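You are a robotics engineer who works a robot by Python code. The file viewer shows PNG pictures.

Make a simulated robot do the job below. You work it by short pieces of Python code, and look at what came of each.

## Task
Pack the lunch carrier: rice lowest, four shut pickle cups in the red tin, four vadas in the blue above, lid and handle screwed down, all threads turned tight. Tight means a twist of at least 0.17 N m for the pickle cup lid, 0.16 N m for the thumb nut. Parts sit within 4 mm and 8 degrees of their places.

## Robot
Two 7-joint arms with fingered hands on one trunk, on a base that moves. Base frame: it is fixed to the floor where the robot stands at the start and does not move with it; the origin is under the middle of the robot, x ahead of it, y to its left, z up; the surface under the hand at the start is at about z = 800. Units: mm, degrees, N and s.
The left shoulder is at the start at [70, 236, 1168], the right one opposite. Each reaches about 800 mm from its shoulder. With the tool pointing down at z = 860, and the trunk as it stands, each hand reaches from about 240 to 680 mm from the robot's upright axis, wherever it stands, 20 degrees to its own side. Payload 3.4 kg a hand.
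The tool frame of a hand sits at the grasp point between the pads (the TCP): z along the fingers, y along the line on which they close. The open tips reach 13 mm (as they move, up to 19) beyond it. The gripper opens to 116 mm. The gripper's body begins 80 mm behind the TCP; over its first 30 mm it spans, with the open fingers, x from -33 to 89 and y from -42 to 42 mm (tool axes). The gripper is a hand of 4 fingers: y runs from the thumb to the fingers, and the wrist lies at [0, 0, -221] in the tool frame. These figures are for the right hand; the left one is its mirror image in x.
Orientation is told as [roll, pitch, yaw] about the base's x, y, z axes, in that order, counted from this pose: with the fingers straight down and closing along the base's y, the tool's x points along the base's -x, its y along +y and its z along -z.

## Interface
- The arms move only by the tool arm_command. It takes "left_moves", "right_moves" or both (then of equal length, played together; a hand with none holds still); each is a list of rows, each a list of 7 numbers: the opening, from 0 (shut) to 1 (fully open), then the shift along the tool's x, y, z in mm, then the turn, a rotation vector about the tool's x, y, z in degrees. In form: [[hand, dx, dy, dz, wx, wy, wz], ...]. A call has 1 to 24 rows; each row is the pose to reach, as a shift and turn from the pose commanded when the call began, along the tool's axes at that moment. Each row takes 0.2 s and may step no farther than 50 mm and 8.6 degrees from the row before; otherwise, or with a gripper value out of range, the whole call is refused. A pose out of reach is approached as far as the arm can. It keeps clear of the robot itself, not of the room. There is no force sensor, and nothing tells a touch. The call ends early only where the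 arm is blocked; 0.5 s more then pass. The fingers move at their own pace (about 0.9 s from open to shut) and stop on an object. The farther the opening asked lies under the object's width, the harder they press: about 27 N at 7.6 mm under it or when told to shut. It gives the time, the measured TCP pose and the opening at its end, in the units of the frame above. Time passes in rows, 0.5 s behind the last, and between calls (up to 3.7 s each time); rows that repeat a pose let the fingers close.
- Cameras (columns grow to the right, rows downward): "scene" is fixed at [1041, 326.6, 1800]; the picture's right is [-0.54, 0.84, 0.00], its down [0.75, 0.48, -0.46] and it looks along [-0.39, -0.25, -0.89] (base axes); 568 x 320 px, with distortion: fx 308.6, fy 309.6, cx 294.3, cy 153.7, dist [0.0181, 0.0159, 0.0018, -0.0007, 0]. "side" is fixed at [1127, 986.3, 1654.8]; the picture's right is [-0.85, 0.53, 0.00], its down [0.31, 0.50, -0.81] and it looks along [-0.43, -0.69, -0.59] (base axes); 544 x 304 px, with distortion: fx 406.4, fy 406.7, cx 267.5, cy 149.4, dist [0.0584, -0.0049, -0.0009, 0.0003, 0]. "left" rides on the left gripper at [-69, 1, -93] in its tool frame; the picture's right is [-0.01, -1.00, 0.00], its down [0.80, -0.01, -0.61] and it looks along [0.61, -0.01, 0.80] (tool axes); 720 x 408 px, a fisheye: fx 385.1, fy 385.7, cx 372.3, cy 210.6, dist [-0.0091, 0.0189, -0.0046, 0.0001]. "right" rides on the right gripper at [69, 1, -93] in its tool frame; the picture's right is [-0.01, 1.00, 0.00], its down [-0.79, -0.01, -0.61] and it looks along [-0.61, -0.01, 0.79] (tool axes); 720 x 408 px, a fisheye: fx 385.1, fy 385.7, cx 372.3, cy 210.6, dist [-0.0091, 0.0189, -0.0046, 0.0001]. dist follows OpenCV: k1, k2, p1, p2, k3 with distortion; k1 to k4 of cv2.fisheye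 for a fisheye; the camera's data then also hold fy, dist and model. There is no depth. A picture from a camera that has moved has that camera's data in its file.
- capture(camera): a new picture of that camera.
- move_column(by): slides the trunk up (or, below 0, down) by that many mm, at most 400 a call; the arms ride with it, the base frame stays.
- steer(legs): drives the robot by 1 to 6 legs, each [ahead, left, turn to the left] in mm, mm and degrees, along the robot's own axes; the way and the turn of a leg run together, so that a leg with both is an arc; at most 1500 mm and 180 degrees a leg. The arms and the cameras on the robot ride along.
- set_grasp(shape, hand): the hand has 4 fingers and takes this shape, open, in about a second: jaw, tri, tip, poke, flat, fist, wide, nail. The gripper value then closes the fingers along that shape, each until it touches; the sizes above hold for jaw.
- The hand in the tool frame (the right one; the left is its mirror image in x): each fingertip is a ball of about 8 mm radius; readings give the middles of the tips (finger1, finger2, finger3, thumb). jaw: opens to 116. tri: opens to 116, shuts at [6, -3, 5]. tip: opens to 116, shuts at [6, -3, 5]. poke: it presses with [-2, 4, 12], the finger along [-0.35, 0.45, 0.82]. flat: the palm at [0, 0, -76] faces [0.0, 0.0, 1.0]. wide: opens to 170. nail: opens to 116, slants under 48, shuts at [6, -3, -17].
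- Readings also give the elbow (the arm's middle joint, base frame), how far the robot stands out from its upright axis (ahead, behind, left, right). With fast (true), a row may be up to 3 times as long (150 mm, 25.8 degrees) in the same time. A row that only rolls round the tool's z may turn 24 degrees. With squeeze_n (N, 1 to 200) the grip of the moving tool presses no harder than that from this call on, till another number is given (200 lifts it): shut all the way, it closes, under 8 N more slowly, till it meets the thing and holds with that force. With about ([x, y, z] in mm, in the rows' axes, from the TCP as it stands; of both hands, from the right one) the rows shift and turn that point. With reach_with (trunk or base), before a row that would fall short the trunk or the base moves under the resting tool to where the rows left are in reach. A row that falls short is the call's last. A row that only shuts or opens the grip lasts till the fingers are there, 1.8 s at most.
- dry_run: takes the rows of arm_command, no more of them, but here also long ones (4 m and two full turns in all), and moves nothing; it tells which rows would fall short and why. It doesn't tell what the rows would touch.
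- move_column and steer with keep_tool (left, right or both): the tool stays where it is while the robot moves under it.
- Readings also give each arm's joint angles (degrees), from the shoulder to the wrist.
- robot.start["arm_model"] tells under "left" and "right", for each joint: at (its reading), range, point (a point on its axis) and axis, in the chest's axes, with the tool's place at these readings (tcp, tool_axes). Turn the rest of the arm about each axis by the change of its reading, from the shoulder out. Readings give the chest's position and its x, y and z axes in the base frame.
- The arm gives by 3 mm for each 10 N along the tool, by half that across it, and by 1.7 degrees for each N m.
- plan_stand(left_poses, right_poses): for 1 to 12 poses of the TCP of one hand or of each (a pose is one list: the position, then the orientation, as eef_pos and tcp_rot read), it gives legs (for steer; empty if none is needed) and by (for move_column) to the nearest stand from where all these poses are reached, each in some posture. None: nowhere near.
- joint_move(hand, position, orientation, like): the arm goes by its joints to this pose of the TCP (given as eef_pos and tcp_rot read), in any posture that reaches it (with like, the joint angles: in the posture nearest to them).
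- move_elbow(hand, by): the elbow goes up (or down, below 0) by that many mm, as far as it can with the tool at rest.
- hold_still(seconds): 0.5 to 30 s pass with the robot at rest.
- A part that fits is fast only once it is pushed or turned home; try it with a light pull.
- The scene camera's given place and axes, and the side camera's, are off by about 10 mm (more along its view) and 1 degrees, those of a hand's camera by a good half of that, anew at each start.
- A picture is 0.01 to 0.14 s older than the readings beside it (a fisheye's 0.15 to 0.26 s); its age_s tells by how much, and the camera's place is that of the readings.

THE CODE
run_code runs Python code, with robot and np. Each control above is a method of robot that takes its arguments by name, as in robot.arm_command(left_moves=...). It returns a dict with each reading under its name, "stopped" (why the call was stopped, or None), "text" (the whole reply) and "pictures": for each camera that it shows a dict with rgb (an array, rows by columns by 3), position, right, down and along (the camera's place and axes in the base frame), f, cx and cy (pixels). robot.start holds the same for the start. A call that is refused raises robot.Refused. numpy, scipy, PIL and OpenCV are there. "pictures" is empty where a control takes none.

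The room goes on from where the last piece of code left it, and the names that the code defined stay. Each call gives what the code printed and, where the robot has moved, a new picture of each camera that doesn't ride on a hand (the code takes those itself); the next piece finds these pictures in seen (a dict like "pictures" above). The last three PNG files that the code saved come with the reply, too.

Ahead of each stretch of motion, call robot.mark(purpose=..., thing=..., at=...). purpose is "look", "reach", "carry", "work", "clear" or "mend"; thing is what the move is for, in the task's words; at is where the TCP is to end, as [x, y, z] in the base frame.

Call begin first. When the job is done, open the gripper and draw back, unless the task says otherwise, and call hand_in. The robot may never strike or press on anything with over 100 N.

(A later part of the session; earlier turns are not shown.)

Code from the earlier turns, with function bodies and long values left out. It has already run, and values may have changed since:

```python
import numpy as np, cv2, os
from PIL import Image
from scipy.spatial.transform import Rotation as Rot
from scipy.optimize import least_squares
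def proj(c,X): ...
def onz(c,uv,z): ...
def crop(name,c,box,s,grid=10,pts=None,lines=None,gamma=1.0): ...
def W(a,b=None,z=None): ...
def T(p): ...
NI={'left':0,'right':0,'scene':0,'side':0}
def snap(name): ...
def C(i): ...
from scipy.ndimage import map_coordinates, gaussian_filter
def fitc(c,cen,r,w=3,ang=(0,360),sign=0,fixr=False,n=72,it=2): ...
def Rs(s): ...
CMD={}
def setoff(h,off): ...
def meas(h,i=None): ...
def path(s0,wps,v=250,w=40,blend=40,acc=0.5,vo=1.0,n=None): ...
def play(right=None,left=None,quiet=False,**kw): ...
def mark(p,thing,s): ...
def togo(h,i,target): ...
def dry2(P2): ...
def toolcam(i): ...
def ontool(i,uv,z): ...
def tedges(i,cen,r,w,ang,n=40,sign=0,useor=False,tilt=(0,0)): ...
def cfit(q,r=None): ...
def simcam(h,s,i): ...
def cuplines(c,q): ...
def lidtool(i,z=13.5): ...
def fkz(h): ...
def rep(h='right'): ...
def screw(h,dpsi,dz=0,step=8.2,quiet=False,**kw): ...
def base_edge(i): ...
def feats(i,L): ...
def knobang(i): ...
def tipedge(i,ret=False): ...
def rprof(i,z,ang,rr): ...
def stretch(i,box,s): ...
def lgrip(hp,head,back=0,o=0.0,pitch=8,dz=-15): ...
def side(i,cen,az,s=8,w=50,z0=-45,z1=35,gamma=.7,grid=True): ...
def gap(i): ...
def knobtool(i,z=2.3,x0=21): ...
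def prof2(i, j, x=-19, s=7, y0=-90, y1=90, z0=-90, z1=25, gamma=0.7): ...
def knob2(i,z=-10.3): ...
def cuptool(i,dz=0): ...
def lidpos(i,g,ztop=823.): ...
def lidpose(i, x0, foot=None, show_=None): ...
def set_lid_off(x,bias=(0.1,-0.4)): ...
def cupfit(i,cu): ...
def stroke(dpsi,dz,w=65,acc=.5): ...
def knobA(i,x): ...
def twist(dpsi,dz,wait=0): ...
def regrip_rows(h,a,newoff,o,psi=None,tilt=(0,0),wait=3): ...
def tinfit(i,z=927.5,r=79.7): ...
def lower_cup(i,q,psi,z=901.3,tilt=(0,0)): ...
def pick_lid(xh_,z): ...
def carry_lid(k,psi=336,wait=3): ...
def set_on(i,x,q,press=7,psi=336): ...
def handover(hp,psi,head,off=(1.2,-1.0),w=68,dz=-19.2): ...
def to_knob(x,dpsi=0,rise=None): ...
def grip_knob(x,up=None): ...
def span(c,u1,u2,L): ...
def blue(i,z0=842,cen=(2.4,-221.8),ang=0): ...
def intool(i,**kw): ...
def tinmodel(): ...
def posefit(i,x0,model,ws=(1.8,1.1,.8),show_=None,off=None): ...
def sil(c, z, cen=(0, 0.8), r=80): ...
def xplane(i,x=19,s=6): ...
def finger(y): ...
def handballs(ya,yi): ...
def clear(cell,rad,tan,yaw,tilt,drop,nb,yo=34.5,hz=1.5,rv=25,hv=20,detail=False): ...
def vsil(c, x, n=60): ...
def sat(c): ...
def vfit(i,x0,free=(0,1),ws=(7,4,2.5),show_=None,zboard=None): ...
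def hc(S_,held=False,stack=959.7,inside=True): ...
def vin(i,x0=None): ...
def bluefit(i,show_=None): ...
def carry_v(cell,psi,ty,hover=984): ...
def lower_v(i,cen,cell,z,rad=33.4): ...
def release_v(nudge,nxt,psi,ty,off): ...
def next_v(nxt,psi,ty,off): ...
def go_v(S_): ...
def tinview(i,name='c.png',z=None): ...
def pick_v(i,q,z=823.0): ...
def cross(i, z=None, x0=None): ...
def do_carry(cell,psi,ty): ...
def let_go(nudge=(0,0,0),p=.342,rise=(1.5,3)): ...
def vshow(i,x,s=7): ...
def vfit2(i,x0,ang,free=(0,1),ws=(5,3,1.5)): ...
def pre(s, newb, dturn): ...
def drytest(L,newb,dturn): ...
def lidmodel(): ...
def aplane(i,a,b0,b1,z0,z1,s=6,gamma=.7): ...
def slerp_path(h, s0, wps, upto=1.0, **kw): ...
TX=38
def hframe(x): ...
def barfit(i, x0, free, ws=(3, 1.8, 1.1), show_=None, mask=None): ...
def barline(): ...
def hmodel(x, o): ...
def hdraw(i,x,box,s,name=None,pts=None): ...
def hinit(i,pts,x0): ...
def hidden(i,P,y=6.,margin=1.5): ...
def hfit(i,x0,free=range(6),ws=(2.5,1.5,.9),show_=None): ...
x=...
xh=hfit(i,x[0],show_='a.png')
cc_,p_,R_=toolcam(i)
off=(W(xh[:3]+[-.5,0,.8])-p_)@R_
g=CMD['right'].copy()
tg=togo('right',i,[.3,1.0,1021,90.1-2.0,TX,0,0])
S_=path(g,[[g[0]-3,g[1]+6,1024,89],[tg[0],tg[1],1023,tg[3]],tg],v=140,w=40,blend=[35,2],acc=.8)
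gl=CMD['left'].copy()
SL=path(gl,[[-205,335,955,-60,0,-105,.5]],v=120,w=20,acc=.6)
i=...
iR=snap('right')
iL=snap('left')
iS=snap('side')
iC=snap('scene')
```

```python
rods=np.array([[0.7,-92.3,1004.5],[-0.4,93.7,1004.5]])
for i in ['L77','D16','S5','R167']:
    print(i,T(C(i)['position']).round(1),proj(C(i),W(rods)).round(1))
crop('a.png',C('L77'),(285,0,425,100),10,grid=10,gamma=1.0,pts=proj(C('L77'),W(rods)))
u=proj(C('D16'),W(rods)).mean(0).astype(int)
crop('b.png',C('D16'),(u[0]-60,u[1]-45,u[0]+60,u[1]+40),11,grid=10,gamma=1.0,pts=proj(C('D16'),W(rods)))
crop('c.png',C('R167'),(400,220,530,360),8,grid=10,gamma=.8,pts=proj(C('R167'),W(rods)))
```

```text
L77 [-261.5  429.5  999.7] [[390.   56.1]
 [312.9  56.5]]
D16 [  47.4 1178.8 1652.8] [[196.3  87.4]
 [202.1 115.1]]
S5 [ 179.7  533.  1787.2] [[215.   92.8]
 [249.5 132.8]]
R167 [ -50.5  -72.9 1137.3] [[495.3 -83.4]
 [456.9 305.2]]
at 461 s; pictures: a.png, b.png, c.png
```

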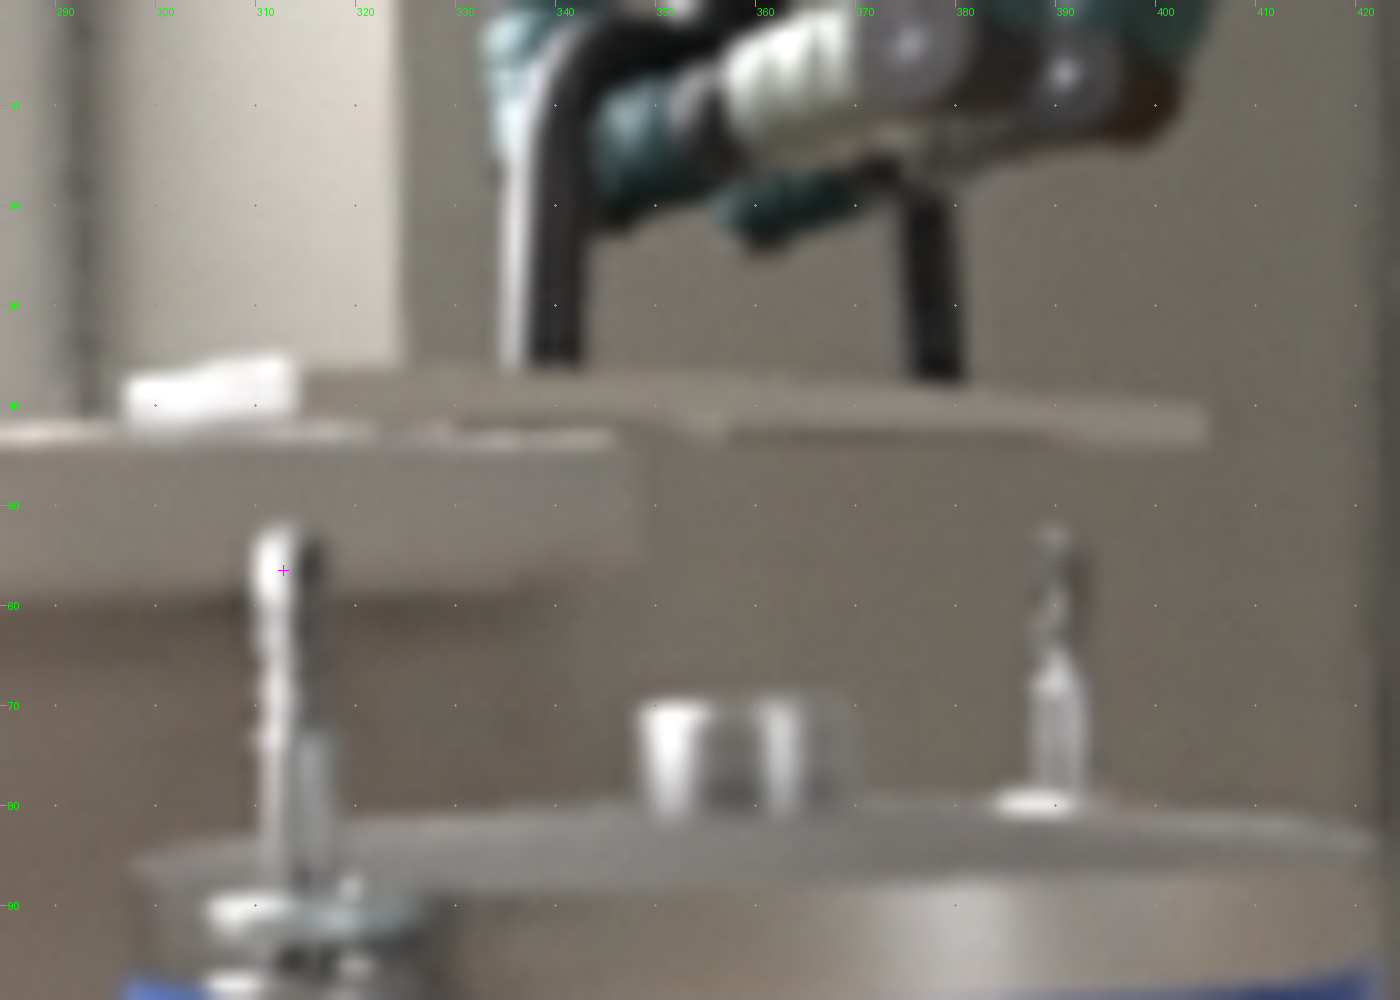

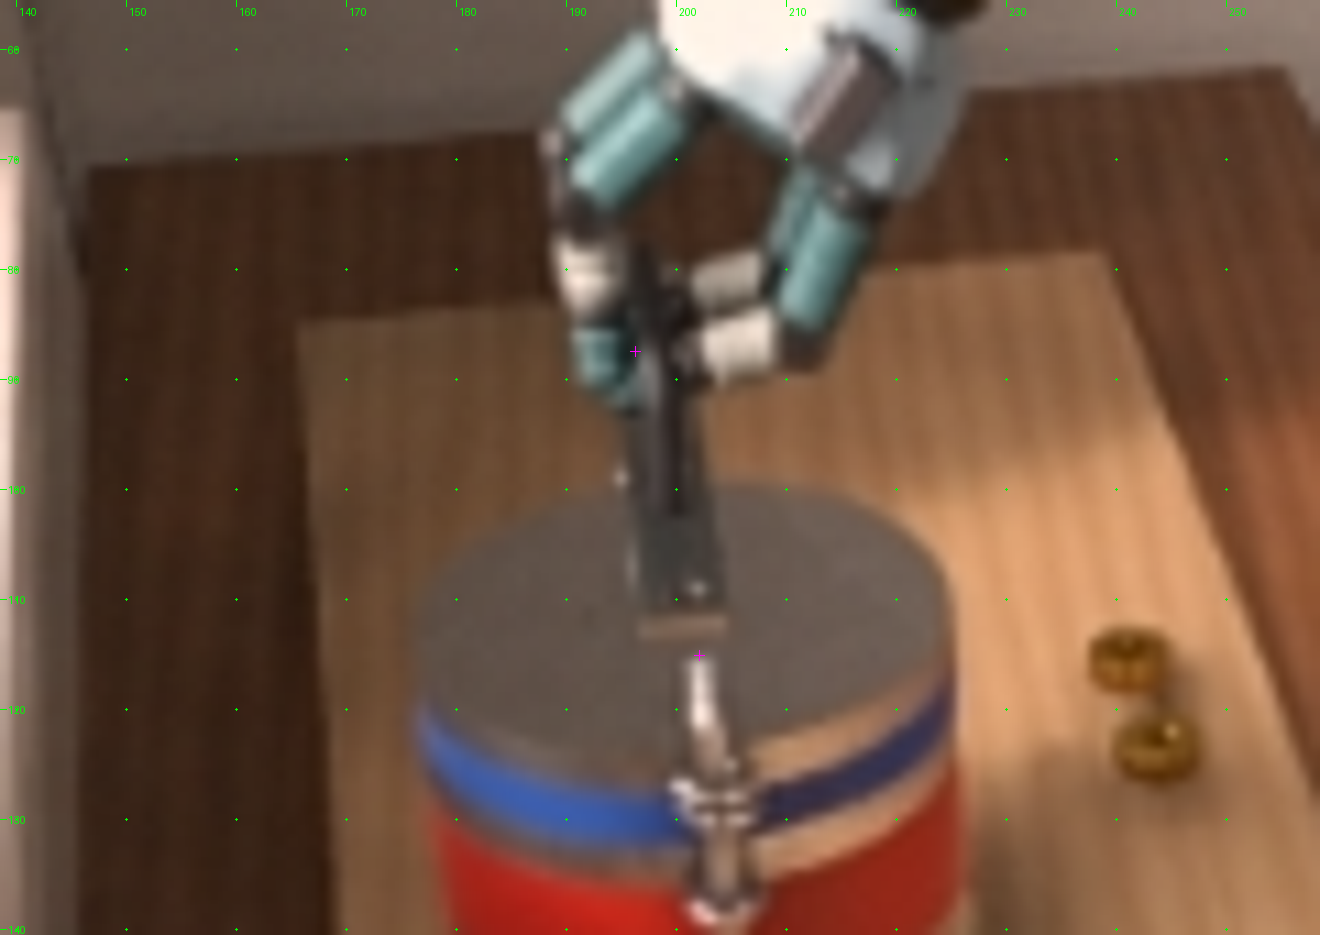

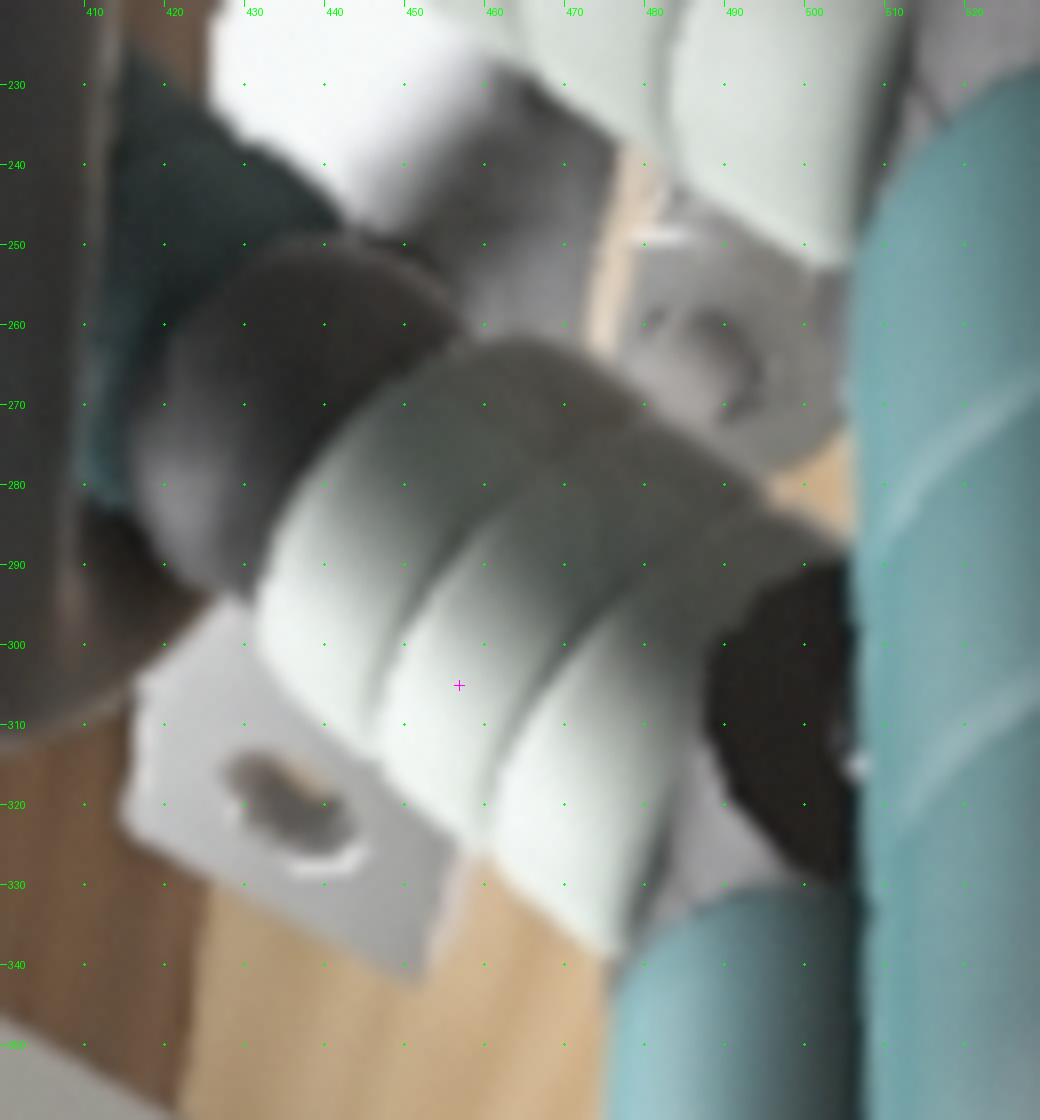

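```python
crop('a.png',C('R167'),(370,0,560,200),6,grid=10,gamma=1.0,pts=proj(C('R167'),W(np.array([[-.2,.9,981.5],[-.4,93.7,965]]))))
x=hfit('R167',[-1.4,-1,1025,-2,0,0],show_='b.png')
for i,box in [('L77',(285,0,425,100))]:
    hdraw(i,x,box,8,'c.png')
```

```text
R167 handle [  -1.56   -2.69 1025.35   -2.55   -0.99   -1.44] res 0.52 111 holes [   2.6   90.2 1023. ] [  -5.7  -95.6 1027.7] bar [  -2.2   -1.6 1067.8]
at 461 s; pictures: a.png, b.png, c.png
```

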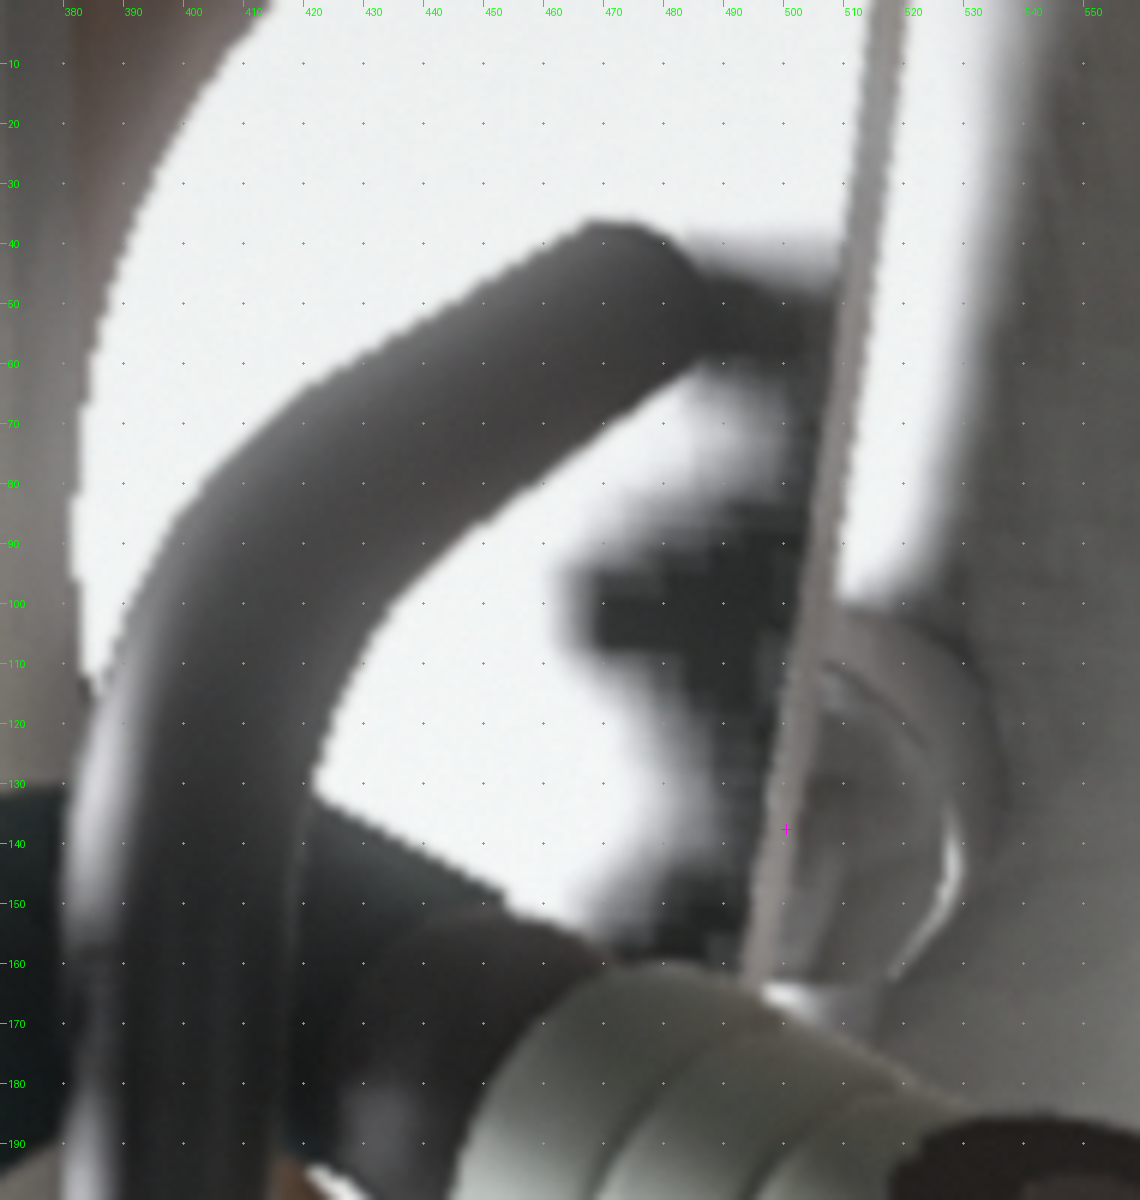

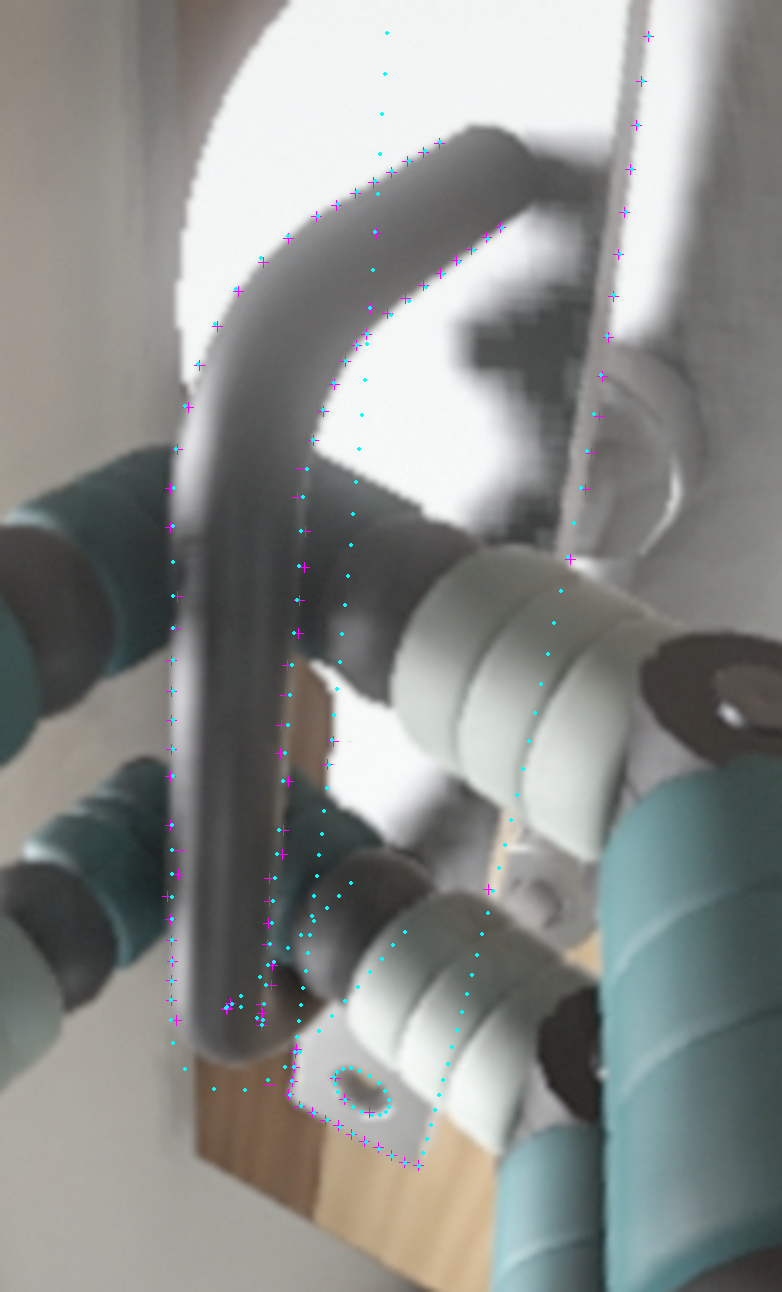

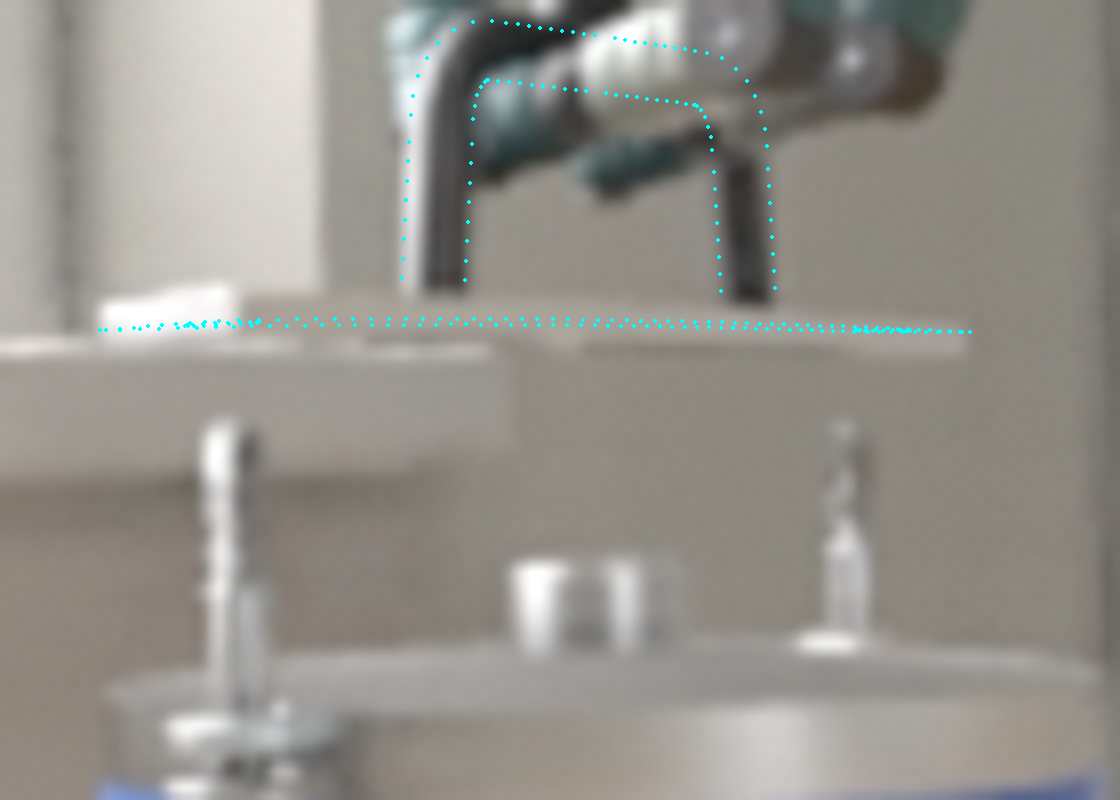

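```python
cR=C('R167'); cL=C('L77')
for z in (963,965,967): print(z,fitc(cR,[-.2,.9,z],80,w=4,ang=(100,250)),fitc(cR,[-.2,.9,z],80,w=4,ang=(-30,5)))
print('rod2 at eyelet',T(onz(cR,np.array([[487.8,265.8]]),965)).round(1))
print('knob',fitc(cR,[-.2,.9,981.5],13,w=3,ang=(110,250)))
stat=np.array([[-.4,93.7,1004.5],[.7,-92.3,1004.5],[-.2,.9,981.5],[-.4,93.7,965]]); U=np.array([[313.4,52.3],[390.3,52.3],[359,69.7],[315.5,90]])
print((U-proj(cL,W(stat))).round(1))
def rotcam(c,w):
    d=dict(c); R=Rot.from_rotvec(w,degrees=True).as_matrix()
    for k in('right','down','along'): d[k]=R@np.array(c[k])
    return d
s=least_squares(lambda w:np.r_[(U-proj(rotcam(cL,w),W(stat))).ravel(),w*.5],np.zeros(3)); print(s.x,s.fun.round(1)); cL2=rotcam(cL,s.x)
def linedist(c,A,B,uv):
    t=np.linspace(0,1,400)[:,None]; L=proj(c,W(A+(B-A)*t)); out=[]
    for p in uv:
        k=np.argmin(np.linalg.norm(L-p,axis=1)); k=min(k,398); d=L[k+1]-L[k]; d/=np.linalg.norm(d); out.append(d[0]*(p[1]-L[k,1])-d[1]*(p[0]-L[k,0]))
    return np.array(out)
def res(x,useL=1,useR=1):
    M=hframe(x); X=lambda p:np.array(p,float)@M.T+x[:3]; r=[]
    r+=list(useR*(proj(cR,W(X([[12.35,105.3,0],[-12.35,105.3,0],[0,93,0]])))-[[414.3,323.2],[451.7,343],[436.2,320.5]]).ravel())
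    r+=list(useR*linedist(cR,X([-12.35,-105,0]),X([-12.35,105,0]),np.array([[514.2,3],[510,42],[504.3,85],[493.2,158],[476.7,239],[473,260],[456,327]])))
    r+=list(useR*linedist(cR,X([0,-30,42.5]),X([0,30,42.5]),np.array([[398.3,160],[397.3,190],[395.5,240],[394.5,270]])))
    r+=list(useR*linedist(cR,X([0,-45.5,0]),X([0,-42.5,30]),np.array([[465,55.5],[440,72.5]])))
    r+=list(useL*2*(proj(cL2,W(X([[12.35,105.3,0],[-12.35,105.3,0],[-12.35,-105.3,0]])))-[[296.8,37.2],[314.2,35.2],[405.3,40]]).ravel())
    r+=list(useL*2*linedist(cL2,X([0,45.5,0]),X([0,42.5,30]),np.array([[338.7,33]])))+list(useL*2*linedist(cL2,X([0,-45.5,0]),X([0,-42.5,30]),np.array([[378,33]])))
    return np.array(r)
for uL,uR in((1,1),(0,1),(1,.2)):
    s=least_squares(lambda x:res(x,uL,uR),x); M=hframe(s.x); print(s.x.round(2),'holes',(s.x[:3]+M@[0,93,0]).round(1),(s.x[:3]-M@[0,93,0]).round(1)); print(s.fun.round(1))
```

```text
963 (array([ -0.49,   0.88, 963.  ]), np.float64(80.14), 0.1, 65) (array([ -8.38,   4.26, 963.  ]), np.float64(89.98), 0.14, 72)
965 (array([ -0.21,   0.33, 965.  ]), np.float64(80.06), 0.11, 63) (array([  0.59,  -0.18, 965.  ]), np.float64(78.91), 0.19, 72)
967 (array([ -1.03,  -0.6 , 967.  ]), np.float64(78.9), 0.09, 64) (array([ -8.91,   2.35, 967.  ]), np.float64(87.46), 0.14, 72)
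rod2 at eyelet [[ -1.2  94.3 965. ]]
knob (array([ -0.98,   0.39, 981.5 ]), np.float64(13.3), 0.25, 69)
[[ 0.5 -4.2]
 [ 0.3 -3.8]
 [ 1.1 -3.7]
 [ 1.5 -2.3]]
[ 0.65 -0.45  0.12] [-0.1 -1.  -0.5  0.2  0.2 -0.1  0.5  0.9  0.3 -0.2  0.1]
[   0.06   -1.92 1024.29   -1.71   -2.04   -0.68] holes [   2.9   91.  1023.2] [  -2.8  -94.9 1025.4]
[-0.6  1.2  0.3  1.4 -1.2  1.1  0.9  0.9  1.1  0.7  1.2  0.3  0.7  0.1  0.2  0.4  0.2 -2.1 -2.1 -1.7  0.2 -1.1  2.1 -1.1 -2.5  1.1  2. ]
[   1.01   -0.37 1022.19   -1.65   -1.3    -0.56] holes [   3.7   92.6 1021.3] [  -1.7  -93.3 1023.1]
[ 0.1 -0.1  0.2  0.1 -0.9 -0.2 -0.2 -0.1  0.2 -0.1  0.6 -0.3  0.3 -0.2  0.   0.2  0.   0.2 -0.1 -0.   0.  -0.   0.  -0.   0.   0.   0. ]
[  -0.35   -2.79 1023.62   -1.85   -0.81    0.01] holes [   2.6   90.2 1023.6] [  -3.3  -95.7 1023.6]
[-0.1  0.2  0.   0.4 -0.2  0.2  0.7  0.7  0.7  0.5  0.4  0.2  0.1  0.1  0.1 -0.  -0.1 -0.7 -1.  -0.4 -0.4  0.1  0.4  0.1 -0.3 -0.1  1. ]
at 461 s; pictures: none, as the robot has not moved
```

```python
cD=C('D16'); cS=C('S5')
for p in([-.4,93.7,1004.5],[-.4,93.7,990],[-.4,93.7,965],[-.4,106,1020],[3,103,1020],[5,103,1020]): print(p,proj(cD,W(np.array([p],float))).round(2),proj(cS,W(np.array([p],float))).round(2))
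g=cD['rgb'].astype(float)
np.set_printoptions(linewidth=250)
print('u',np.arange(193,210))
for v in range(108,126): print(v,g[v,193:210,0].astype(int))
u=proj(cS,W(rods)).mean(0).astype(int)
crop('a.png',cS,(u[0]-40,u[1]-40,u[0]+40,u[1]+45),13,grid=10,gamma=.8,pts=proj(cS,W(rods)))
hdraw('S5',[-0.35,-2.79,1023.62,-1.85,-0.81,0.01],(u[0]-40,u[1]-40,u[0]+40,u[1]+45),13,'b.png')
```

```text
[-0.4, 93.7, 1004.5] [[202.08 115.13]] [[249.45 132.8 ]]
[-0.4, 93.7, 990] [[202.53 119.18]] [[250.1  135.27]]
[-0.4, 93.7, 965] [[203.27 126.03]] [[251.18 139.36]]
[-0.4, 106, 1020] [[202.01 112.78]] [[251.19 132.97]]
[3, 103, 1020] [[200.78 112.4 ]] [[249.62 132.91]]
[5, 103, 1020] [[200.11 112.48]] [[249.05 133.29]]
u [193 194 195 196 197 198 199 200 201 202 203 204 205 206 207 208 209]
108 [ 98  94  95 115  79  70  68  68  80  81  71  78 100 104 103 103 103]
109 [ 97  95  94 102  84  72  76  68  94 132  86  76 100 102 103 104 104]
110 [ 98  93  93  95  87  77  83  67  73  91  75  77  96 102 101 102 103]
111 [ 95  96  95  93  91  83  85  87  87  93  93  96  97 100 101 101 101]
112 [ 96  96  96  97 109 109 113 120 125 129 132 132 106 101 101 102 102]
113 [ 95  99  97  97 119 121 121 121 121 122 120 120 105 101 100 103 106]
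114 [ 99  98  97  95 102 104 104 104 103 103 106 106 103 102 103 105 105]
115 [ 99  96  96  96  99 100 101  98 104 120 116 103 101 103 104 103 103]
116 [ 98  98  97  96  98 100  99  99 137 197 152 106  99 103 103 104 103]
117 [ 97  96  95  96  98  99 101  95 133 215 160 106  99 103 104 104 102]
118 [ 97  96  97  96  98  99 100  94 131 229 175 106  98 104 103 102 101]
119 [ 96  97  97  97  96  95  96  91 128 227 179 104  94 100 102 102 101]
120 [ 98  99  98  97  98  95  95  91 133 248 208 116  93  98  99 102 102]
121 [ 98  99  98  98  98  96  97  92 130 240 213 133  96  97 100 100 103]
122 [ 99  98  97  96  97  98 102  96 104 174 184 156 100  95 103 107 112]
123 [100  98  99  98  96  97 101  96  96 135 161 163 101  99 121 142 162]
124 [101 102 103  99  98  98 100  92  90 125 156 156 108 105 142 167 178]
125 [101 103 105 104 103 101  98  89  84 112 140 144 154 103 120 158 173]
at 461 s; pictures: a.png, b.png
```

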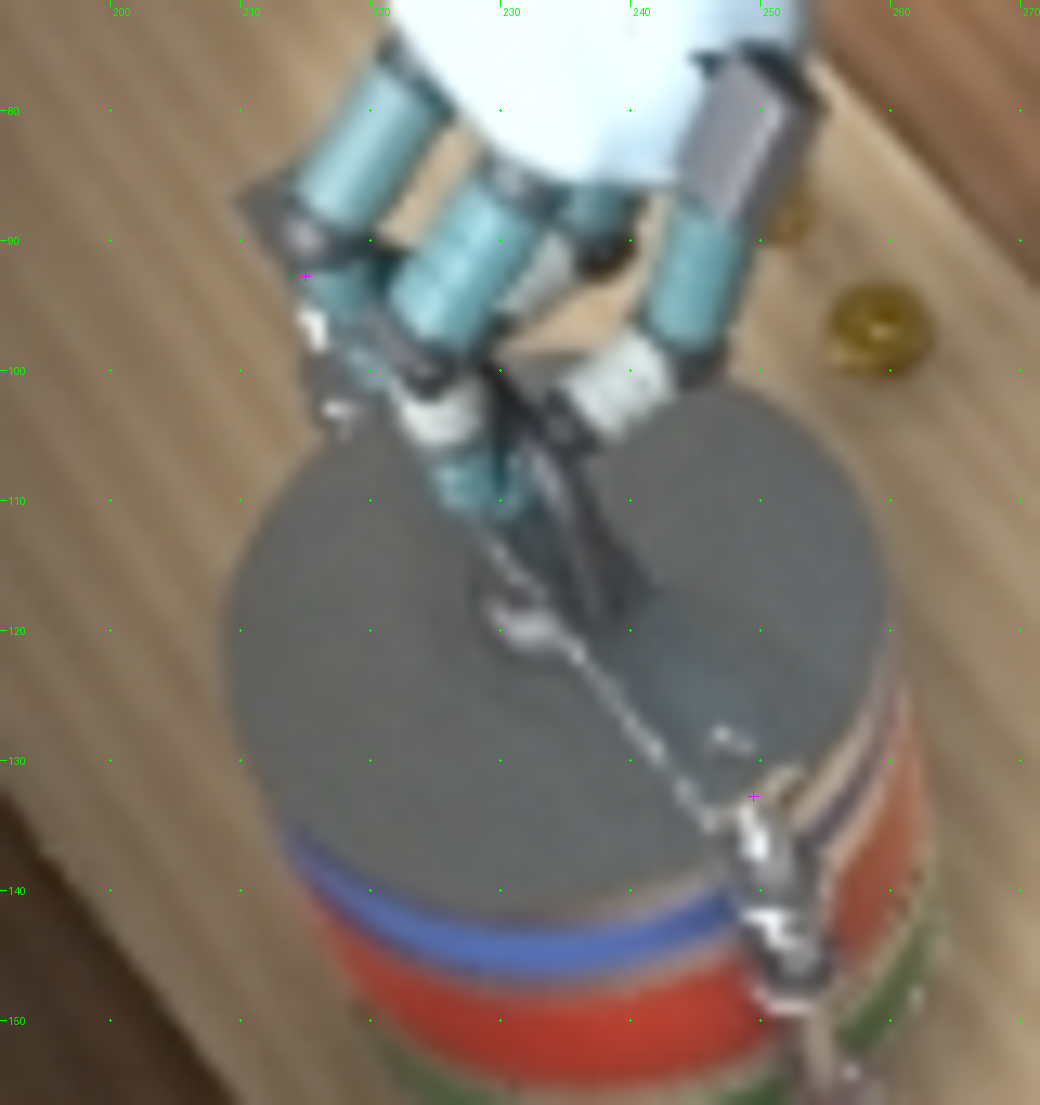

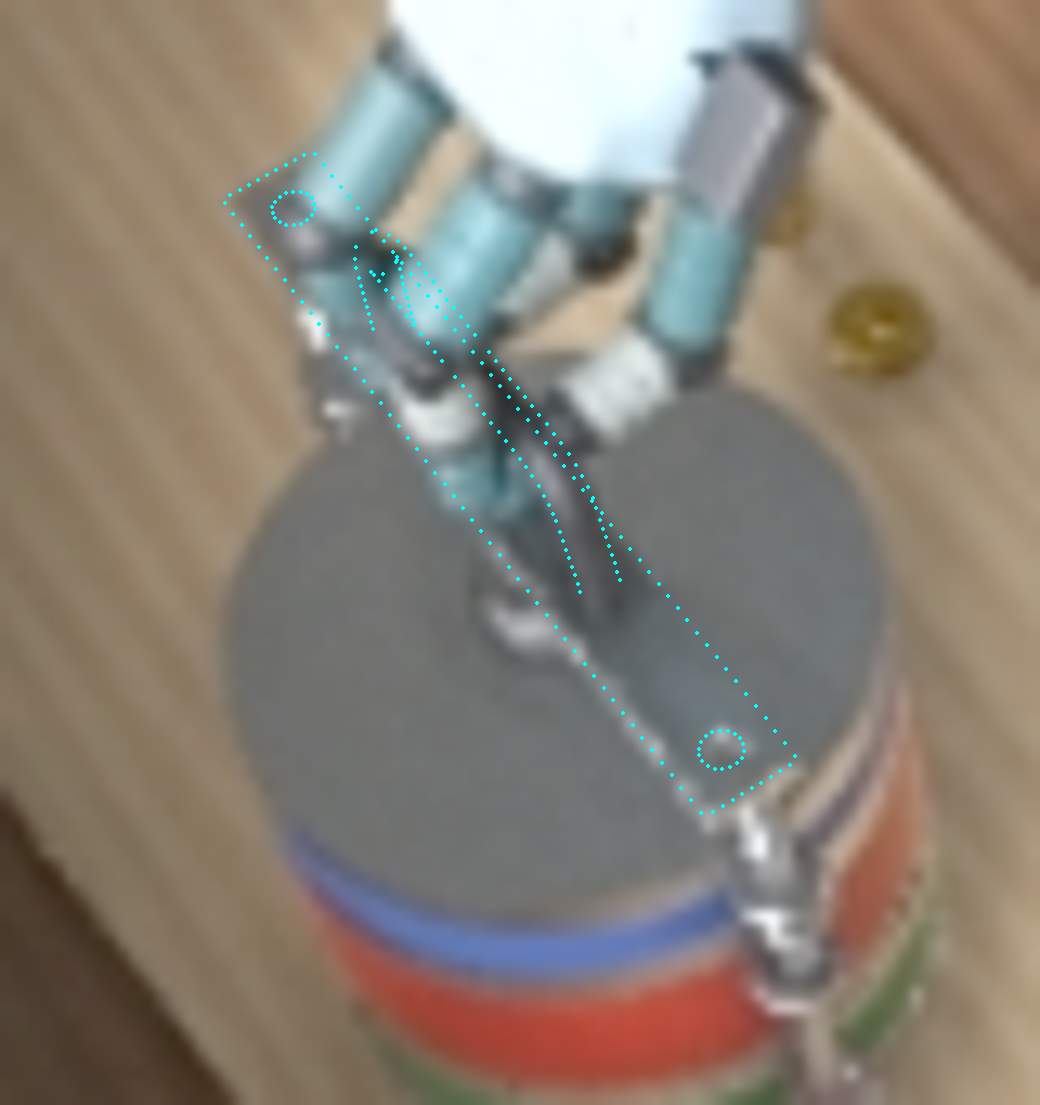

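```python
g=CMD['right'].copy(); g[:4]+=[-.5,3.2,-9,2.1]
mark('carry','handle',g)
S_=path(CMD['right'],[g],v=14,w=5,acc=.6); print(len(S_))
play(right=S_)
iR=snap('right'); iL=snap('left'); iD=snap('side'); print(iR,iL,iD)
crop('a.png',C(iL),(285,0,425,100),10,grid=10)
crop('b.png',C(iR),(400,220,530,360),8,grid=10,gamma=.8,pts=proj(C(iR),W(rods)))
crop('c.png',C(iR),(370,0,560,200),6,grid=10,gamma=1.0)
```

```text
7
right R168 t 463.3 meas [  -0.03    5.24 1012.14   90.21   38.08   -0.07] err [ 1.23 -0.62  1.98  0.07  0.08 -0.07] w 0.7 
  q [-31.4, 126.7, 28.2, 111.1, -103.4, 60.2, 81.6] elbow [-281. -251. 1307.] chest z 1171.4 
  tips [[19.2, 6.0, 2.4], [-18.3, 7.6, 4.4], [-18.9, -2.1, 1.9], [18.8, -0.6, 0.9]]
R169 L78 D17
at 463 s; pictures: scene, side, a.png, b.png, c.png
```

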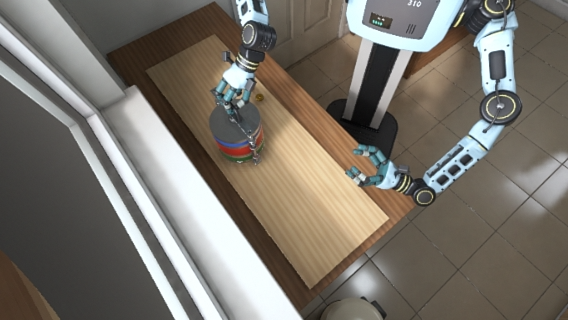

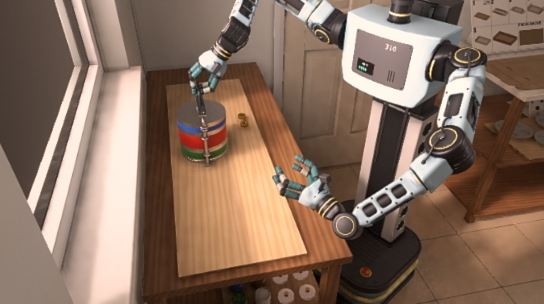

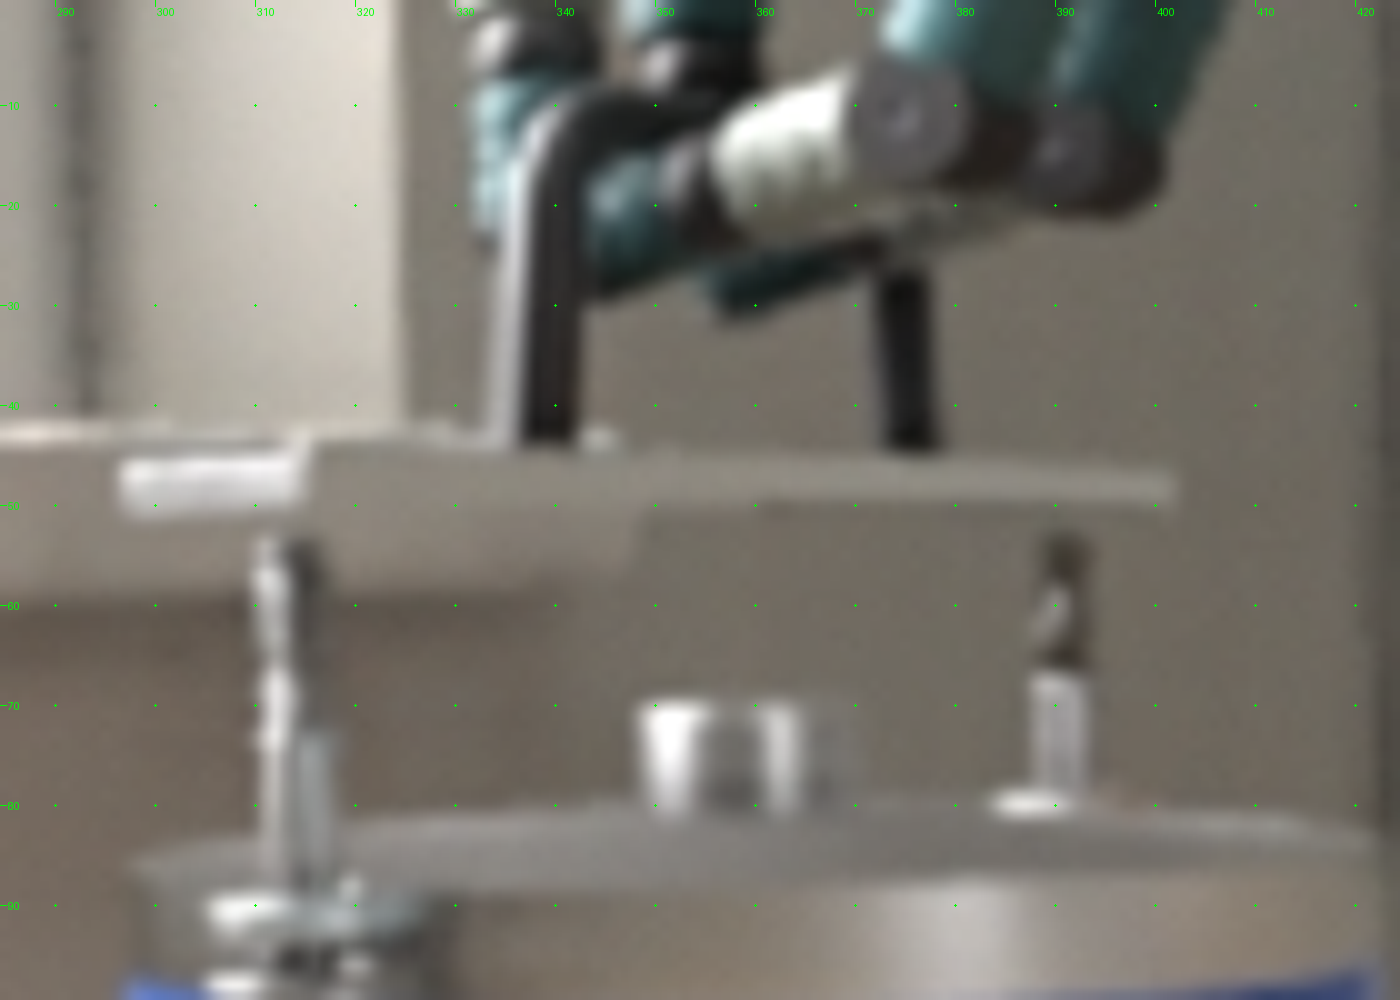

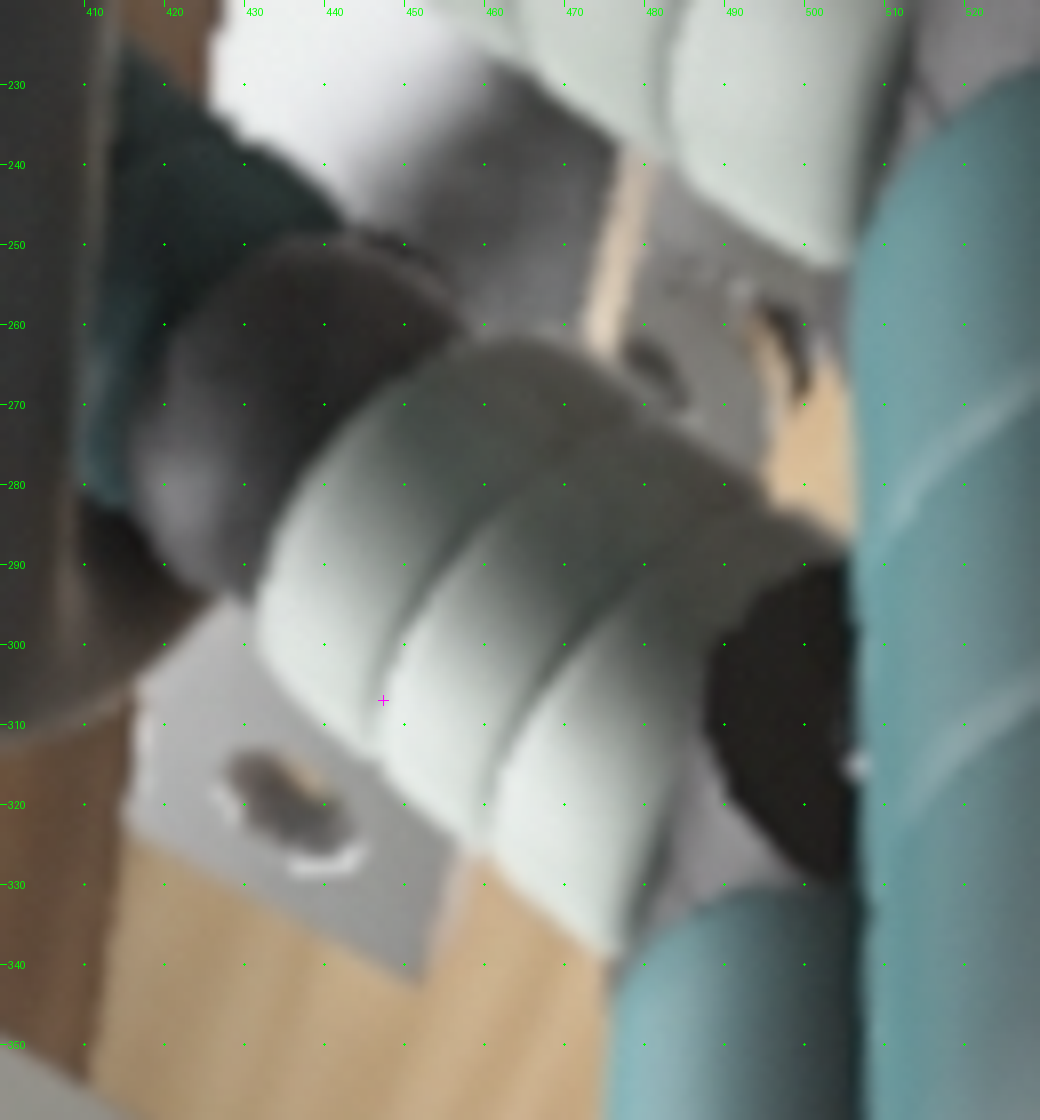

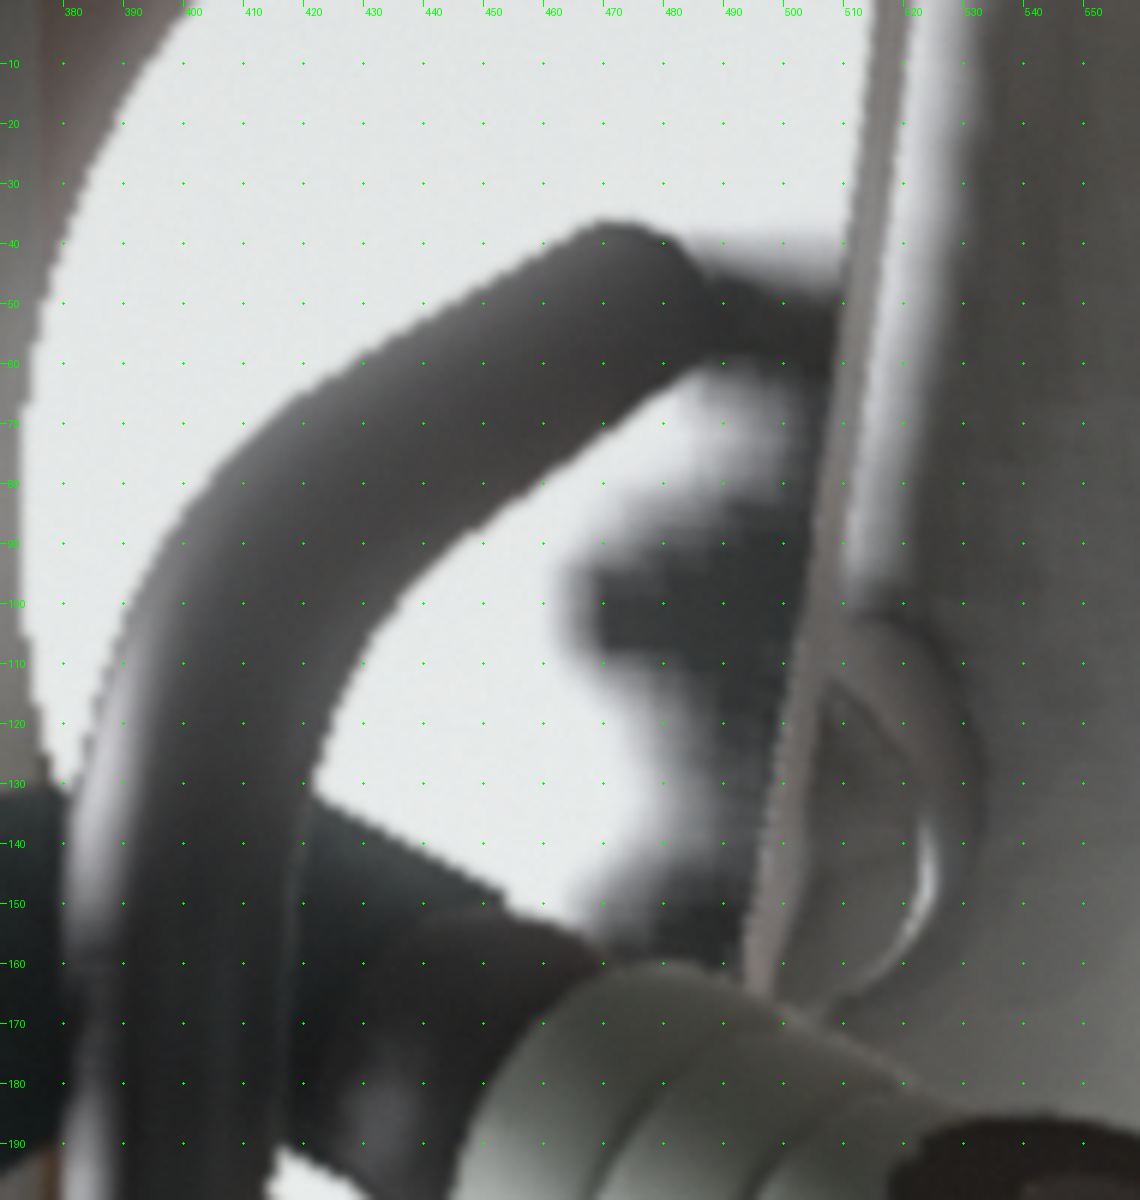

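```python
cL=C('L78'); cR=C('R169'); cD=C('D17')
U=np.array([[313.3,52.8],[390.6,52.6],[359,69.7],[315.5,90]])
s=least_squares(lambda w:np.r_[((U-proj(rotcam(cL,w),W(stat)))*np.array([[1,1],[1,1],[.5,.5],[.3,.3]])).ravel(),w*.3],np.zeros(3)); cL2=rotcam(cL,s.x); print(s.fun.round(1))
x=np.array([.15,.7,1013.5,.34,-1,0]); M=hframe(x); X=lambda p:np.array(p,float)@M.T+x[:3]
print('pred',proj(cL2,W(X([[12.35,105.3,0],[-12.35,105.3,0],[-12.35,-105.3,0],[0,45.2,3],[0,-45.2,5]]))).round(1).tolist())
g=cL['rgb'].astype(float).mean(2)
print(np.arange(293,320)); 
for v in(47,48,49,55,57,60): print(v,g[v,293:320].astype(int))
print(np.arange(384,408))
for v in(47,48,49,55,57,60,64,72): print(v,g[v,384:408].astype(int))
print(np.arange(329,347)); print(g[40,329:347].astype(int)); print(np.arange(369,383)); print(g[40,369:383].astype(int))
g=cD['rgb'].astype(float)
print('u  ',np.arange(193,210))
for v in range(112,121): print(v,g[v,193:210,0].astype(int))
print(proj(cD,W(np.array([[-.5,106,1010.5],[-.4,93.7,1000]]))))
for z in (963,965): print(z,fitc(cR,[-.2,.9,z],80,w=4,ang=(100,250)))
print('knob',fitc(cR,[-.2,.9,981.5],13,w=3,ang=(110,250)))
s=least_squares(lambda x:res(x,0,1),x); M=hframe(s.x); print(s.x.round(2),'holes',(s.x[:3]+M@[0,93,0]).round(1),(s.x[:3]-M@[0,93,0]).round(1))
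```

```text
[-0.1 -0.2 -0.1  0.1  0.2 -0.1  0.3  0.4  0.2  0.   0. ]
pred [[297.0, 45.4], [315.4, 44.4], [401.8, 46.9], [338.1, 42.4], [375.2, 42.3]]
[293 294 295 296 297 298 299 300 301 302 303 304 305 306 307 308 309 310 311 312 313 314 315 316 317 318 319]
47 [131 132 131 152 204 233 234 224 217 220 225 227 223 222 222 225 231 234 233 233 227 205 171 144 133 133 134]
48 [131 130 131 149 191 213 211 204 201 204 203 203 199 199 203 208 212 215 217 220 217 198 167 144 134 134 135]
49 [132 130 130 146 177 193 197 195 194 194 195 192 190 192 194 197 200 201 202 202 201 182 162 140 134 133 134]
55 [127 127 129 130 129 129 129 130 130 131 130 131 132 133 131 130 134 154 174 150 110  80  76  86 107 120 129]
57 [121 122 124 125 123 123 124 123 124 124 125 125 125 126 123 122 130 172 212 196 148  90  63  69  87 105 117]
60 [ 93  94  94  94  93  92  93  94  91  92  91  90  89  86  85  81  92 131 171 176 145  96  72  76  82  83  86]
[384 385 386 387 388 389 390 391 392 393 394 395 396 397 398 399 400 401 402 403 404 405 406 407]
47 [136 135 135 134 134 132 132 130 131 131 132 131 130 128 127 128 127 124 114 105 101 101 102 102]
48 [137 137 136 135 136 136 136 136 136 137 135 138 137 138 138 138 137 132 121 106 102 101 101 101]
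49 [127 129 129 128 128 127 127 129 130 132 132 133 133 132 133 133 134 131 119 105 101 103 101 101]
55 [106 105 107 103  93  80  63  58  64  75  89 102 106 104 104 104 103 104 102 104 103 102 101 102]
57 [106 105 106 105  96  80  67  57  62  78  94 104 106 105 103 104 104 104 103 102 103 102 101 102]
60 [104 104 104 103 102 117 133 115  83  83  94 101 104 104 103 103 103 103 102 102 102 103 102 102]
64 [103 104 104 107 104  97  80  66  64  77  93 102 104 104 103 102 102 102 101 101 101 100 100 101]
72 [104 103 102 109 137 156 152 153 156 132 108 103 103 101 103 102 102 103 101 102 101 101  99 102]
[329 330 331 332 333 334 335 336 337 338 339 340 341 342 343 344 345 346]
[121 120 119 124 143 168 170 134  73  36  37  36  36  57  93 111 113 111]
[369 370 371 372 373 374 375 376 377 378 379 380 381 382]
[107 109 107  94  69  43  34  31  41  67  91 103 105 106]
u   [193 194 195 196 197 198 199 200 201 202 203 204 205 206 207 208 209]
112 [ 93  96  93  95  98  91  66  67  80 101 168  93  70  94  99 101 101]
113 [ 93  94  95  92  93  85  66  69  84  79 109  72  70  86 100 100 101]
114 [ 95  94  94  90  91  90  77  72  79  78  82  84  98 100  99  99  99]
115 [ 93  94  94  93  92 107 111 114 127 130 137 140 138 126 106 101 100]
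116 [ 94  95  93  93  93 108 120 120 120 114 111 121 120 114 103 100 101]
117 [ 95  95  95  94  94  98 102 100 105 115  73  91  98 100 101  99 100]
118 [ 96  95  95  96  95  94  94  89 115 171  98  88  95 101 100  98 100]
119 [ 96  96  95  94  95  93  93  86 123 210 136  90  91  96 100  99  99]
120 [ 96  96  94  92  95  94  92  86 130 237 178 103  88  95  98  98 100]
[[202.34 115.49]
 [202.22 116.39]]
963 (array([  0.33,   2.52, 963.  ]), np.float64(81.25), 0.08, 63)
965 (array([  0.23,   1.84, 965.  ]), np.float64(80.74), 0.08, 59)
knob (array([  0.44,   2.22, 981.5 ]), np.float64(13.88), 0.15, 70)
[   1.8     3.37 1015.02    0.44   -1.03   -0.51] holes [   1.1   96.4 1014.2] [   2.5  -89.6 1015.8]
at 463 s; pictures: none, as the robot has not moved
```

```python
g=CMD['right'].copy(); g[:3]+=[-.4,-.3,-12]
mark('carry','handle',g)
S_=path(CMD['right'],[g],v=14,w=5,acc=.5); print(len(S_))
play(right=S_)
iR=snap('right'); iL=snap('left'); print(iR,iL)
crop('a.png',C(iL),(285,0,425,100),10,grid=10)
crop('b.png',C(iR),(330,0,600,400),3,grid=0,gamma=.8)
```

```text
7
right R170 t 465.1 meas [  -0.03    5.37 1000.27   90.21   38.1    -0.09] err [ 1.63 -0.2   2.11  0.07  0.1  -0.09] w 0.7 
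  q [-32.7, 126.9, 27.7, 111.4, -105.0, 59.1, 83.2] elbow [-275. -246. 1304.] chest z 1171.4 
  tips [[19.2, 6.0, 2.4], [-18.3, 7.6, 4.4], [-18.9, -2.1, 1.9], [18.8, -0.6, 0.9]]
R171 L79
at 465 s; pictures: scene, side, a.png, b.png
```

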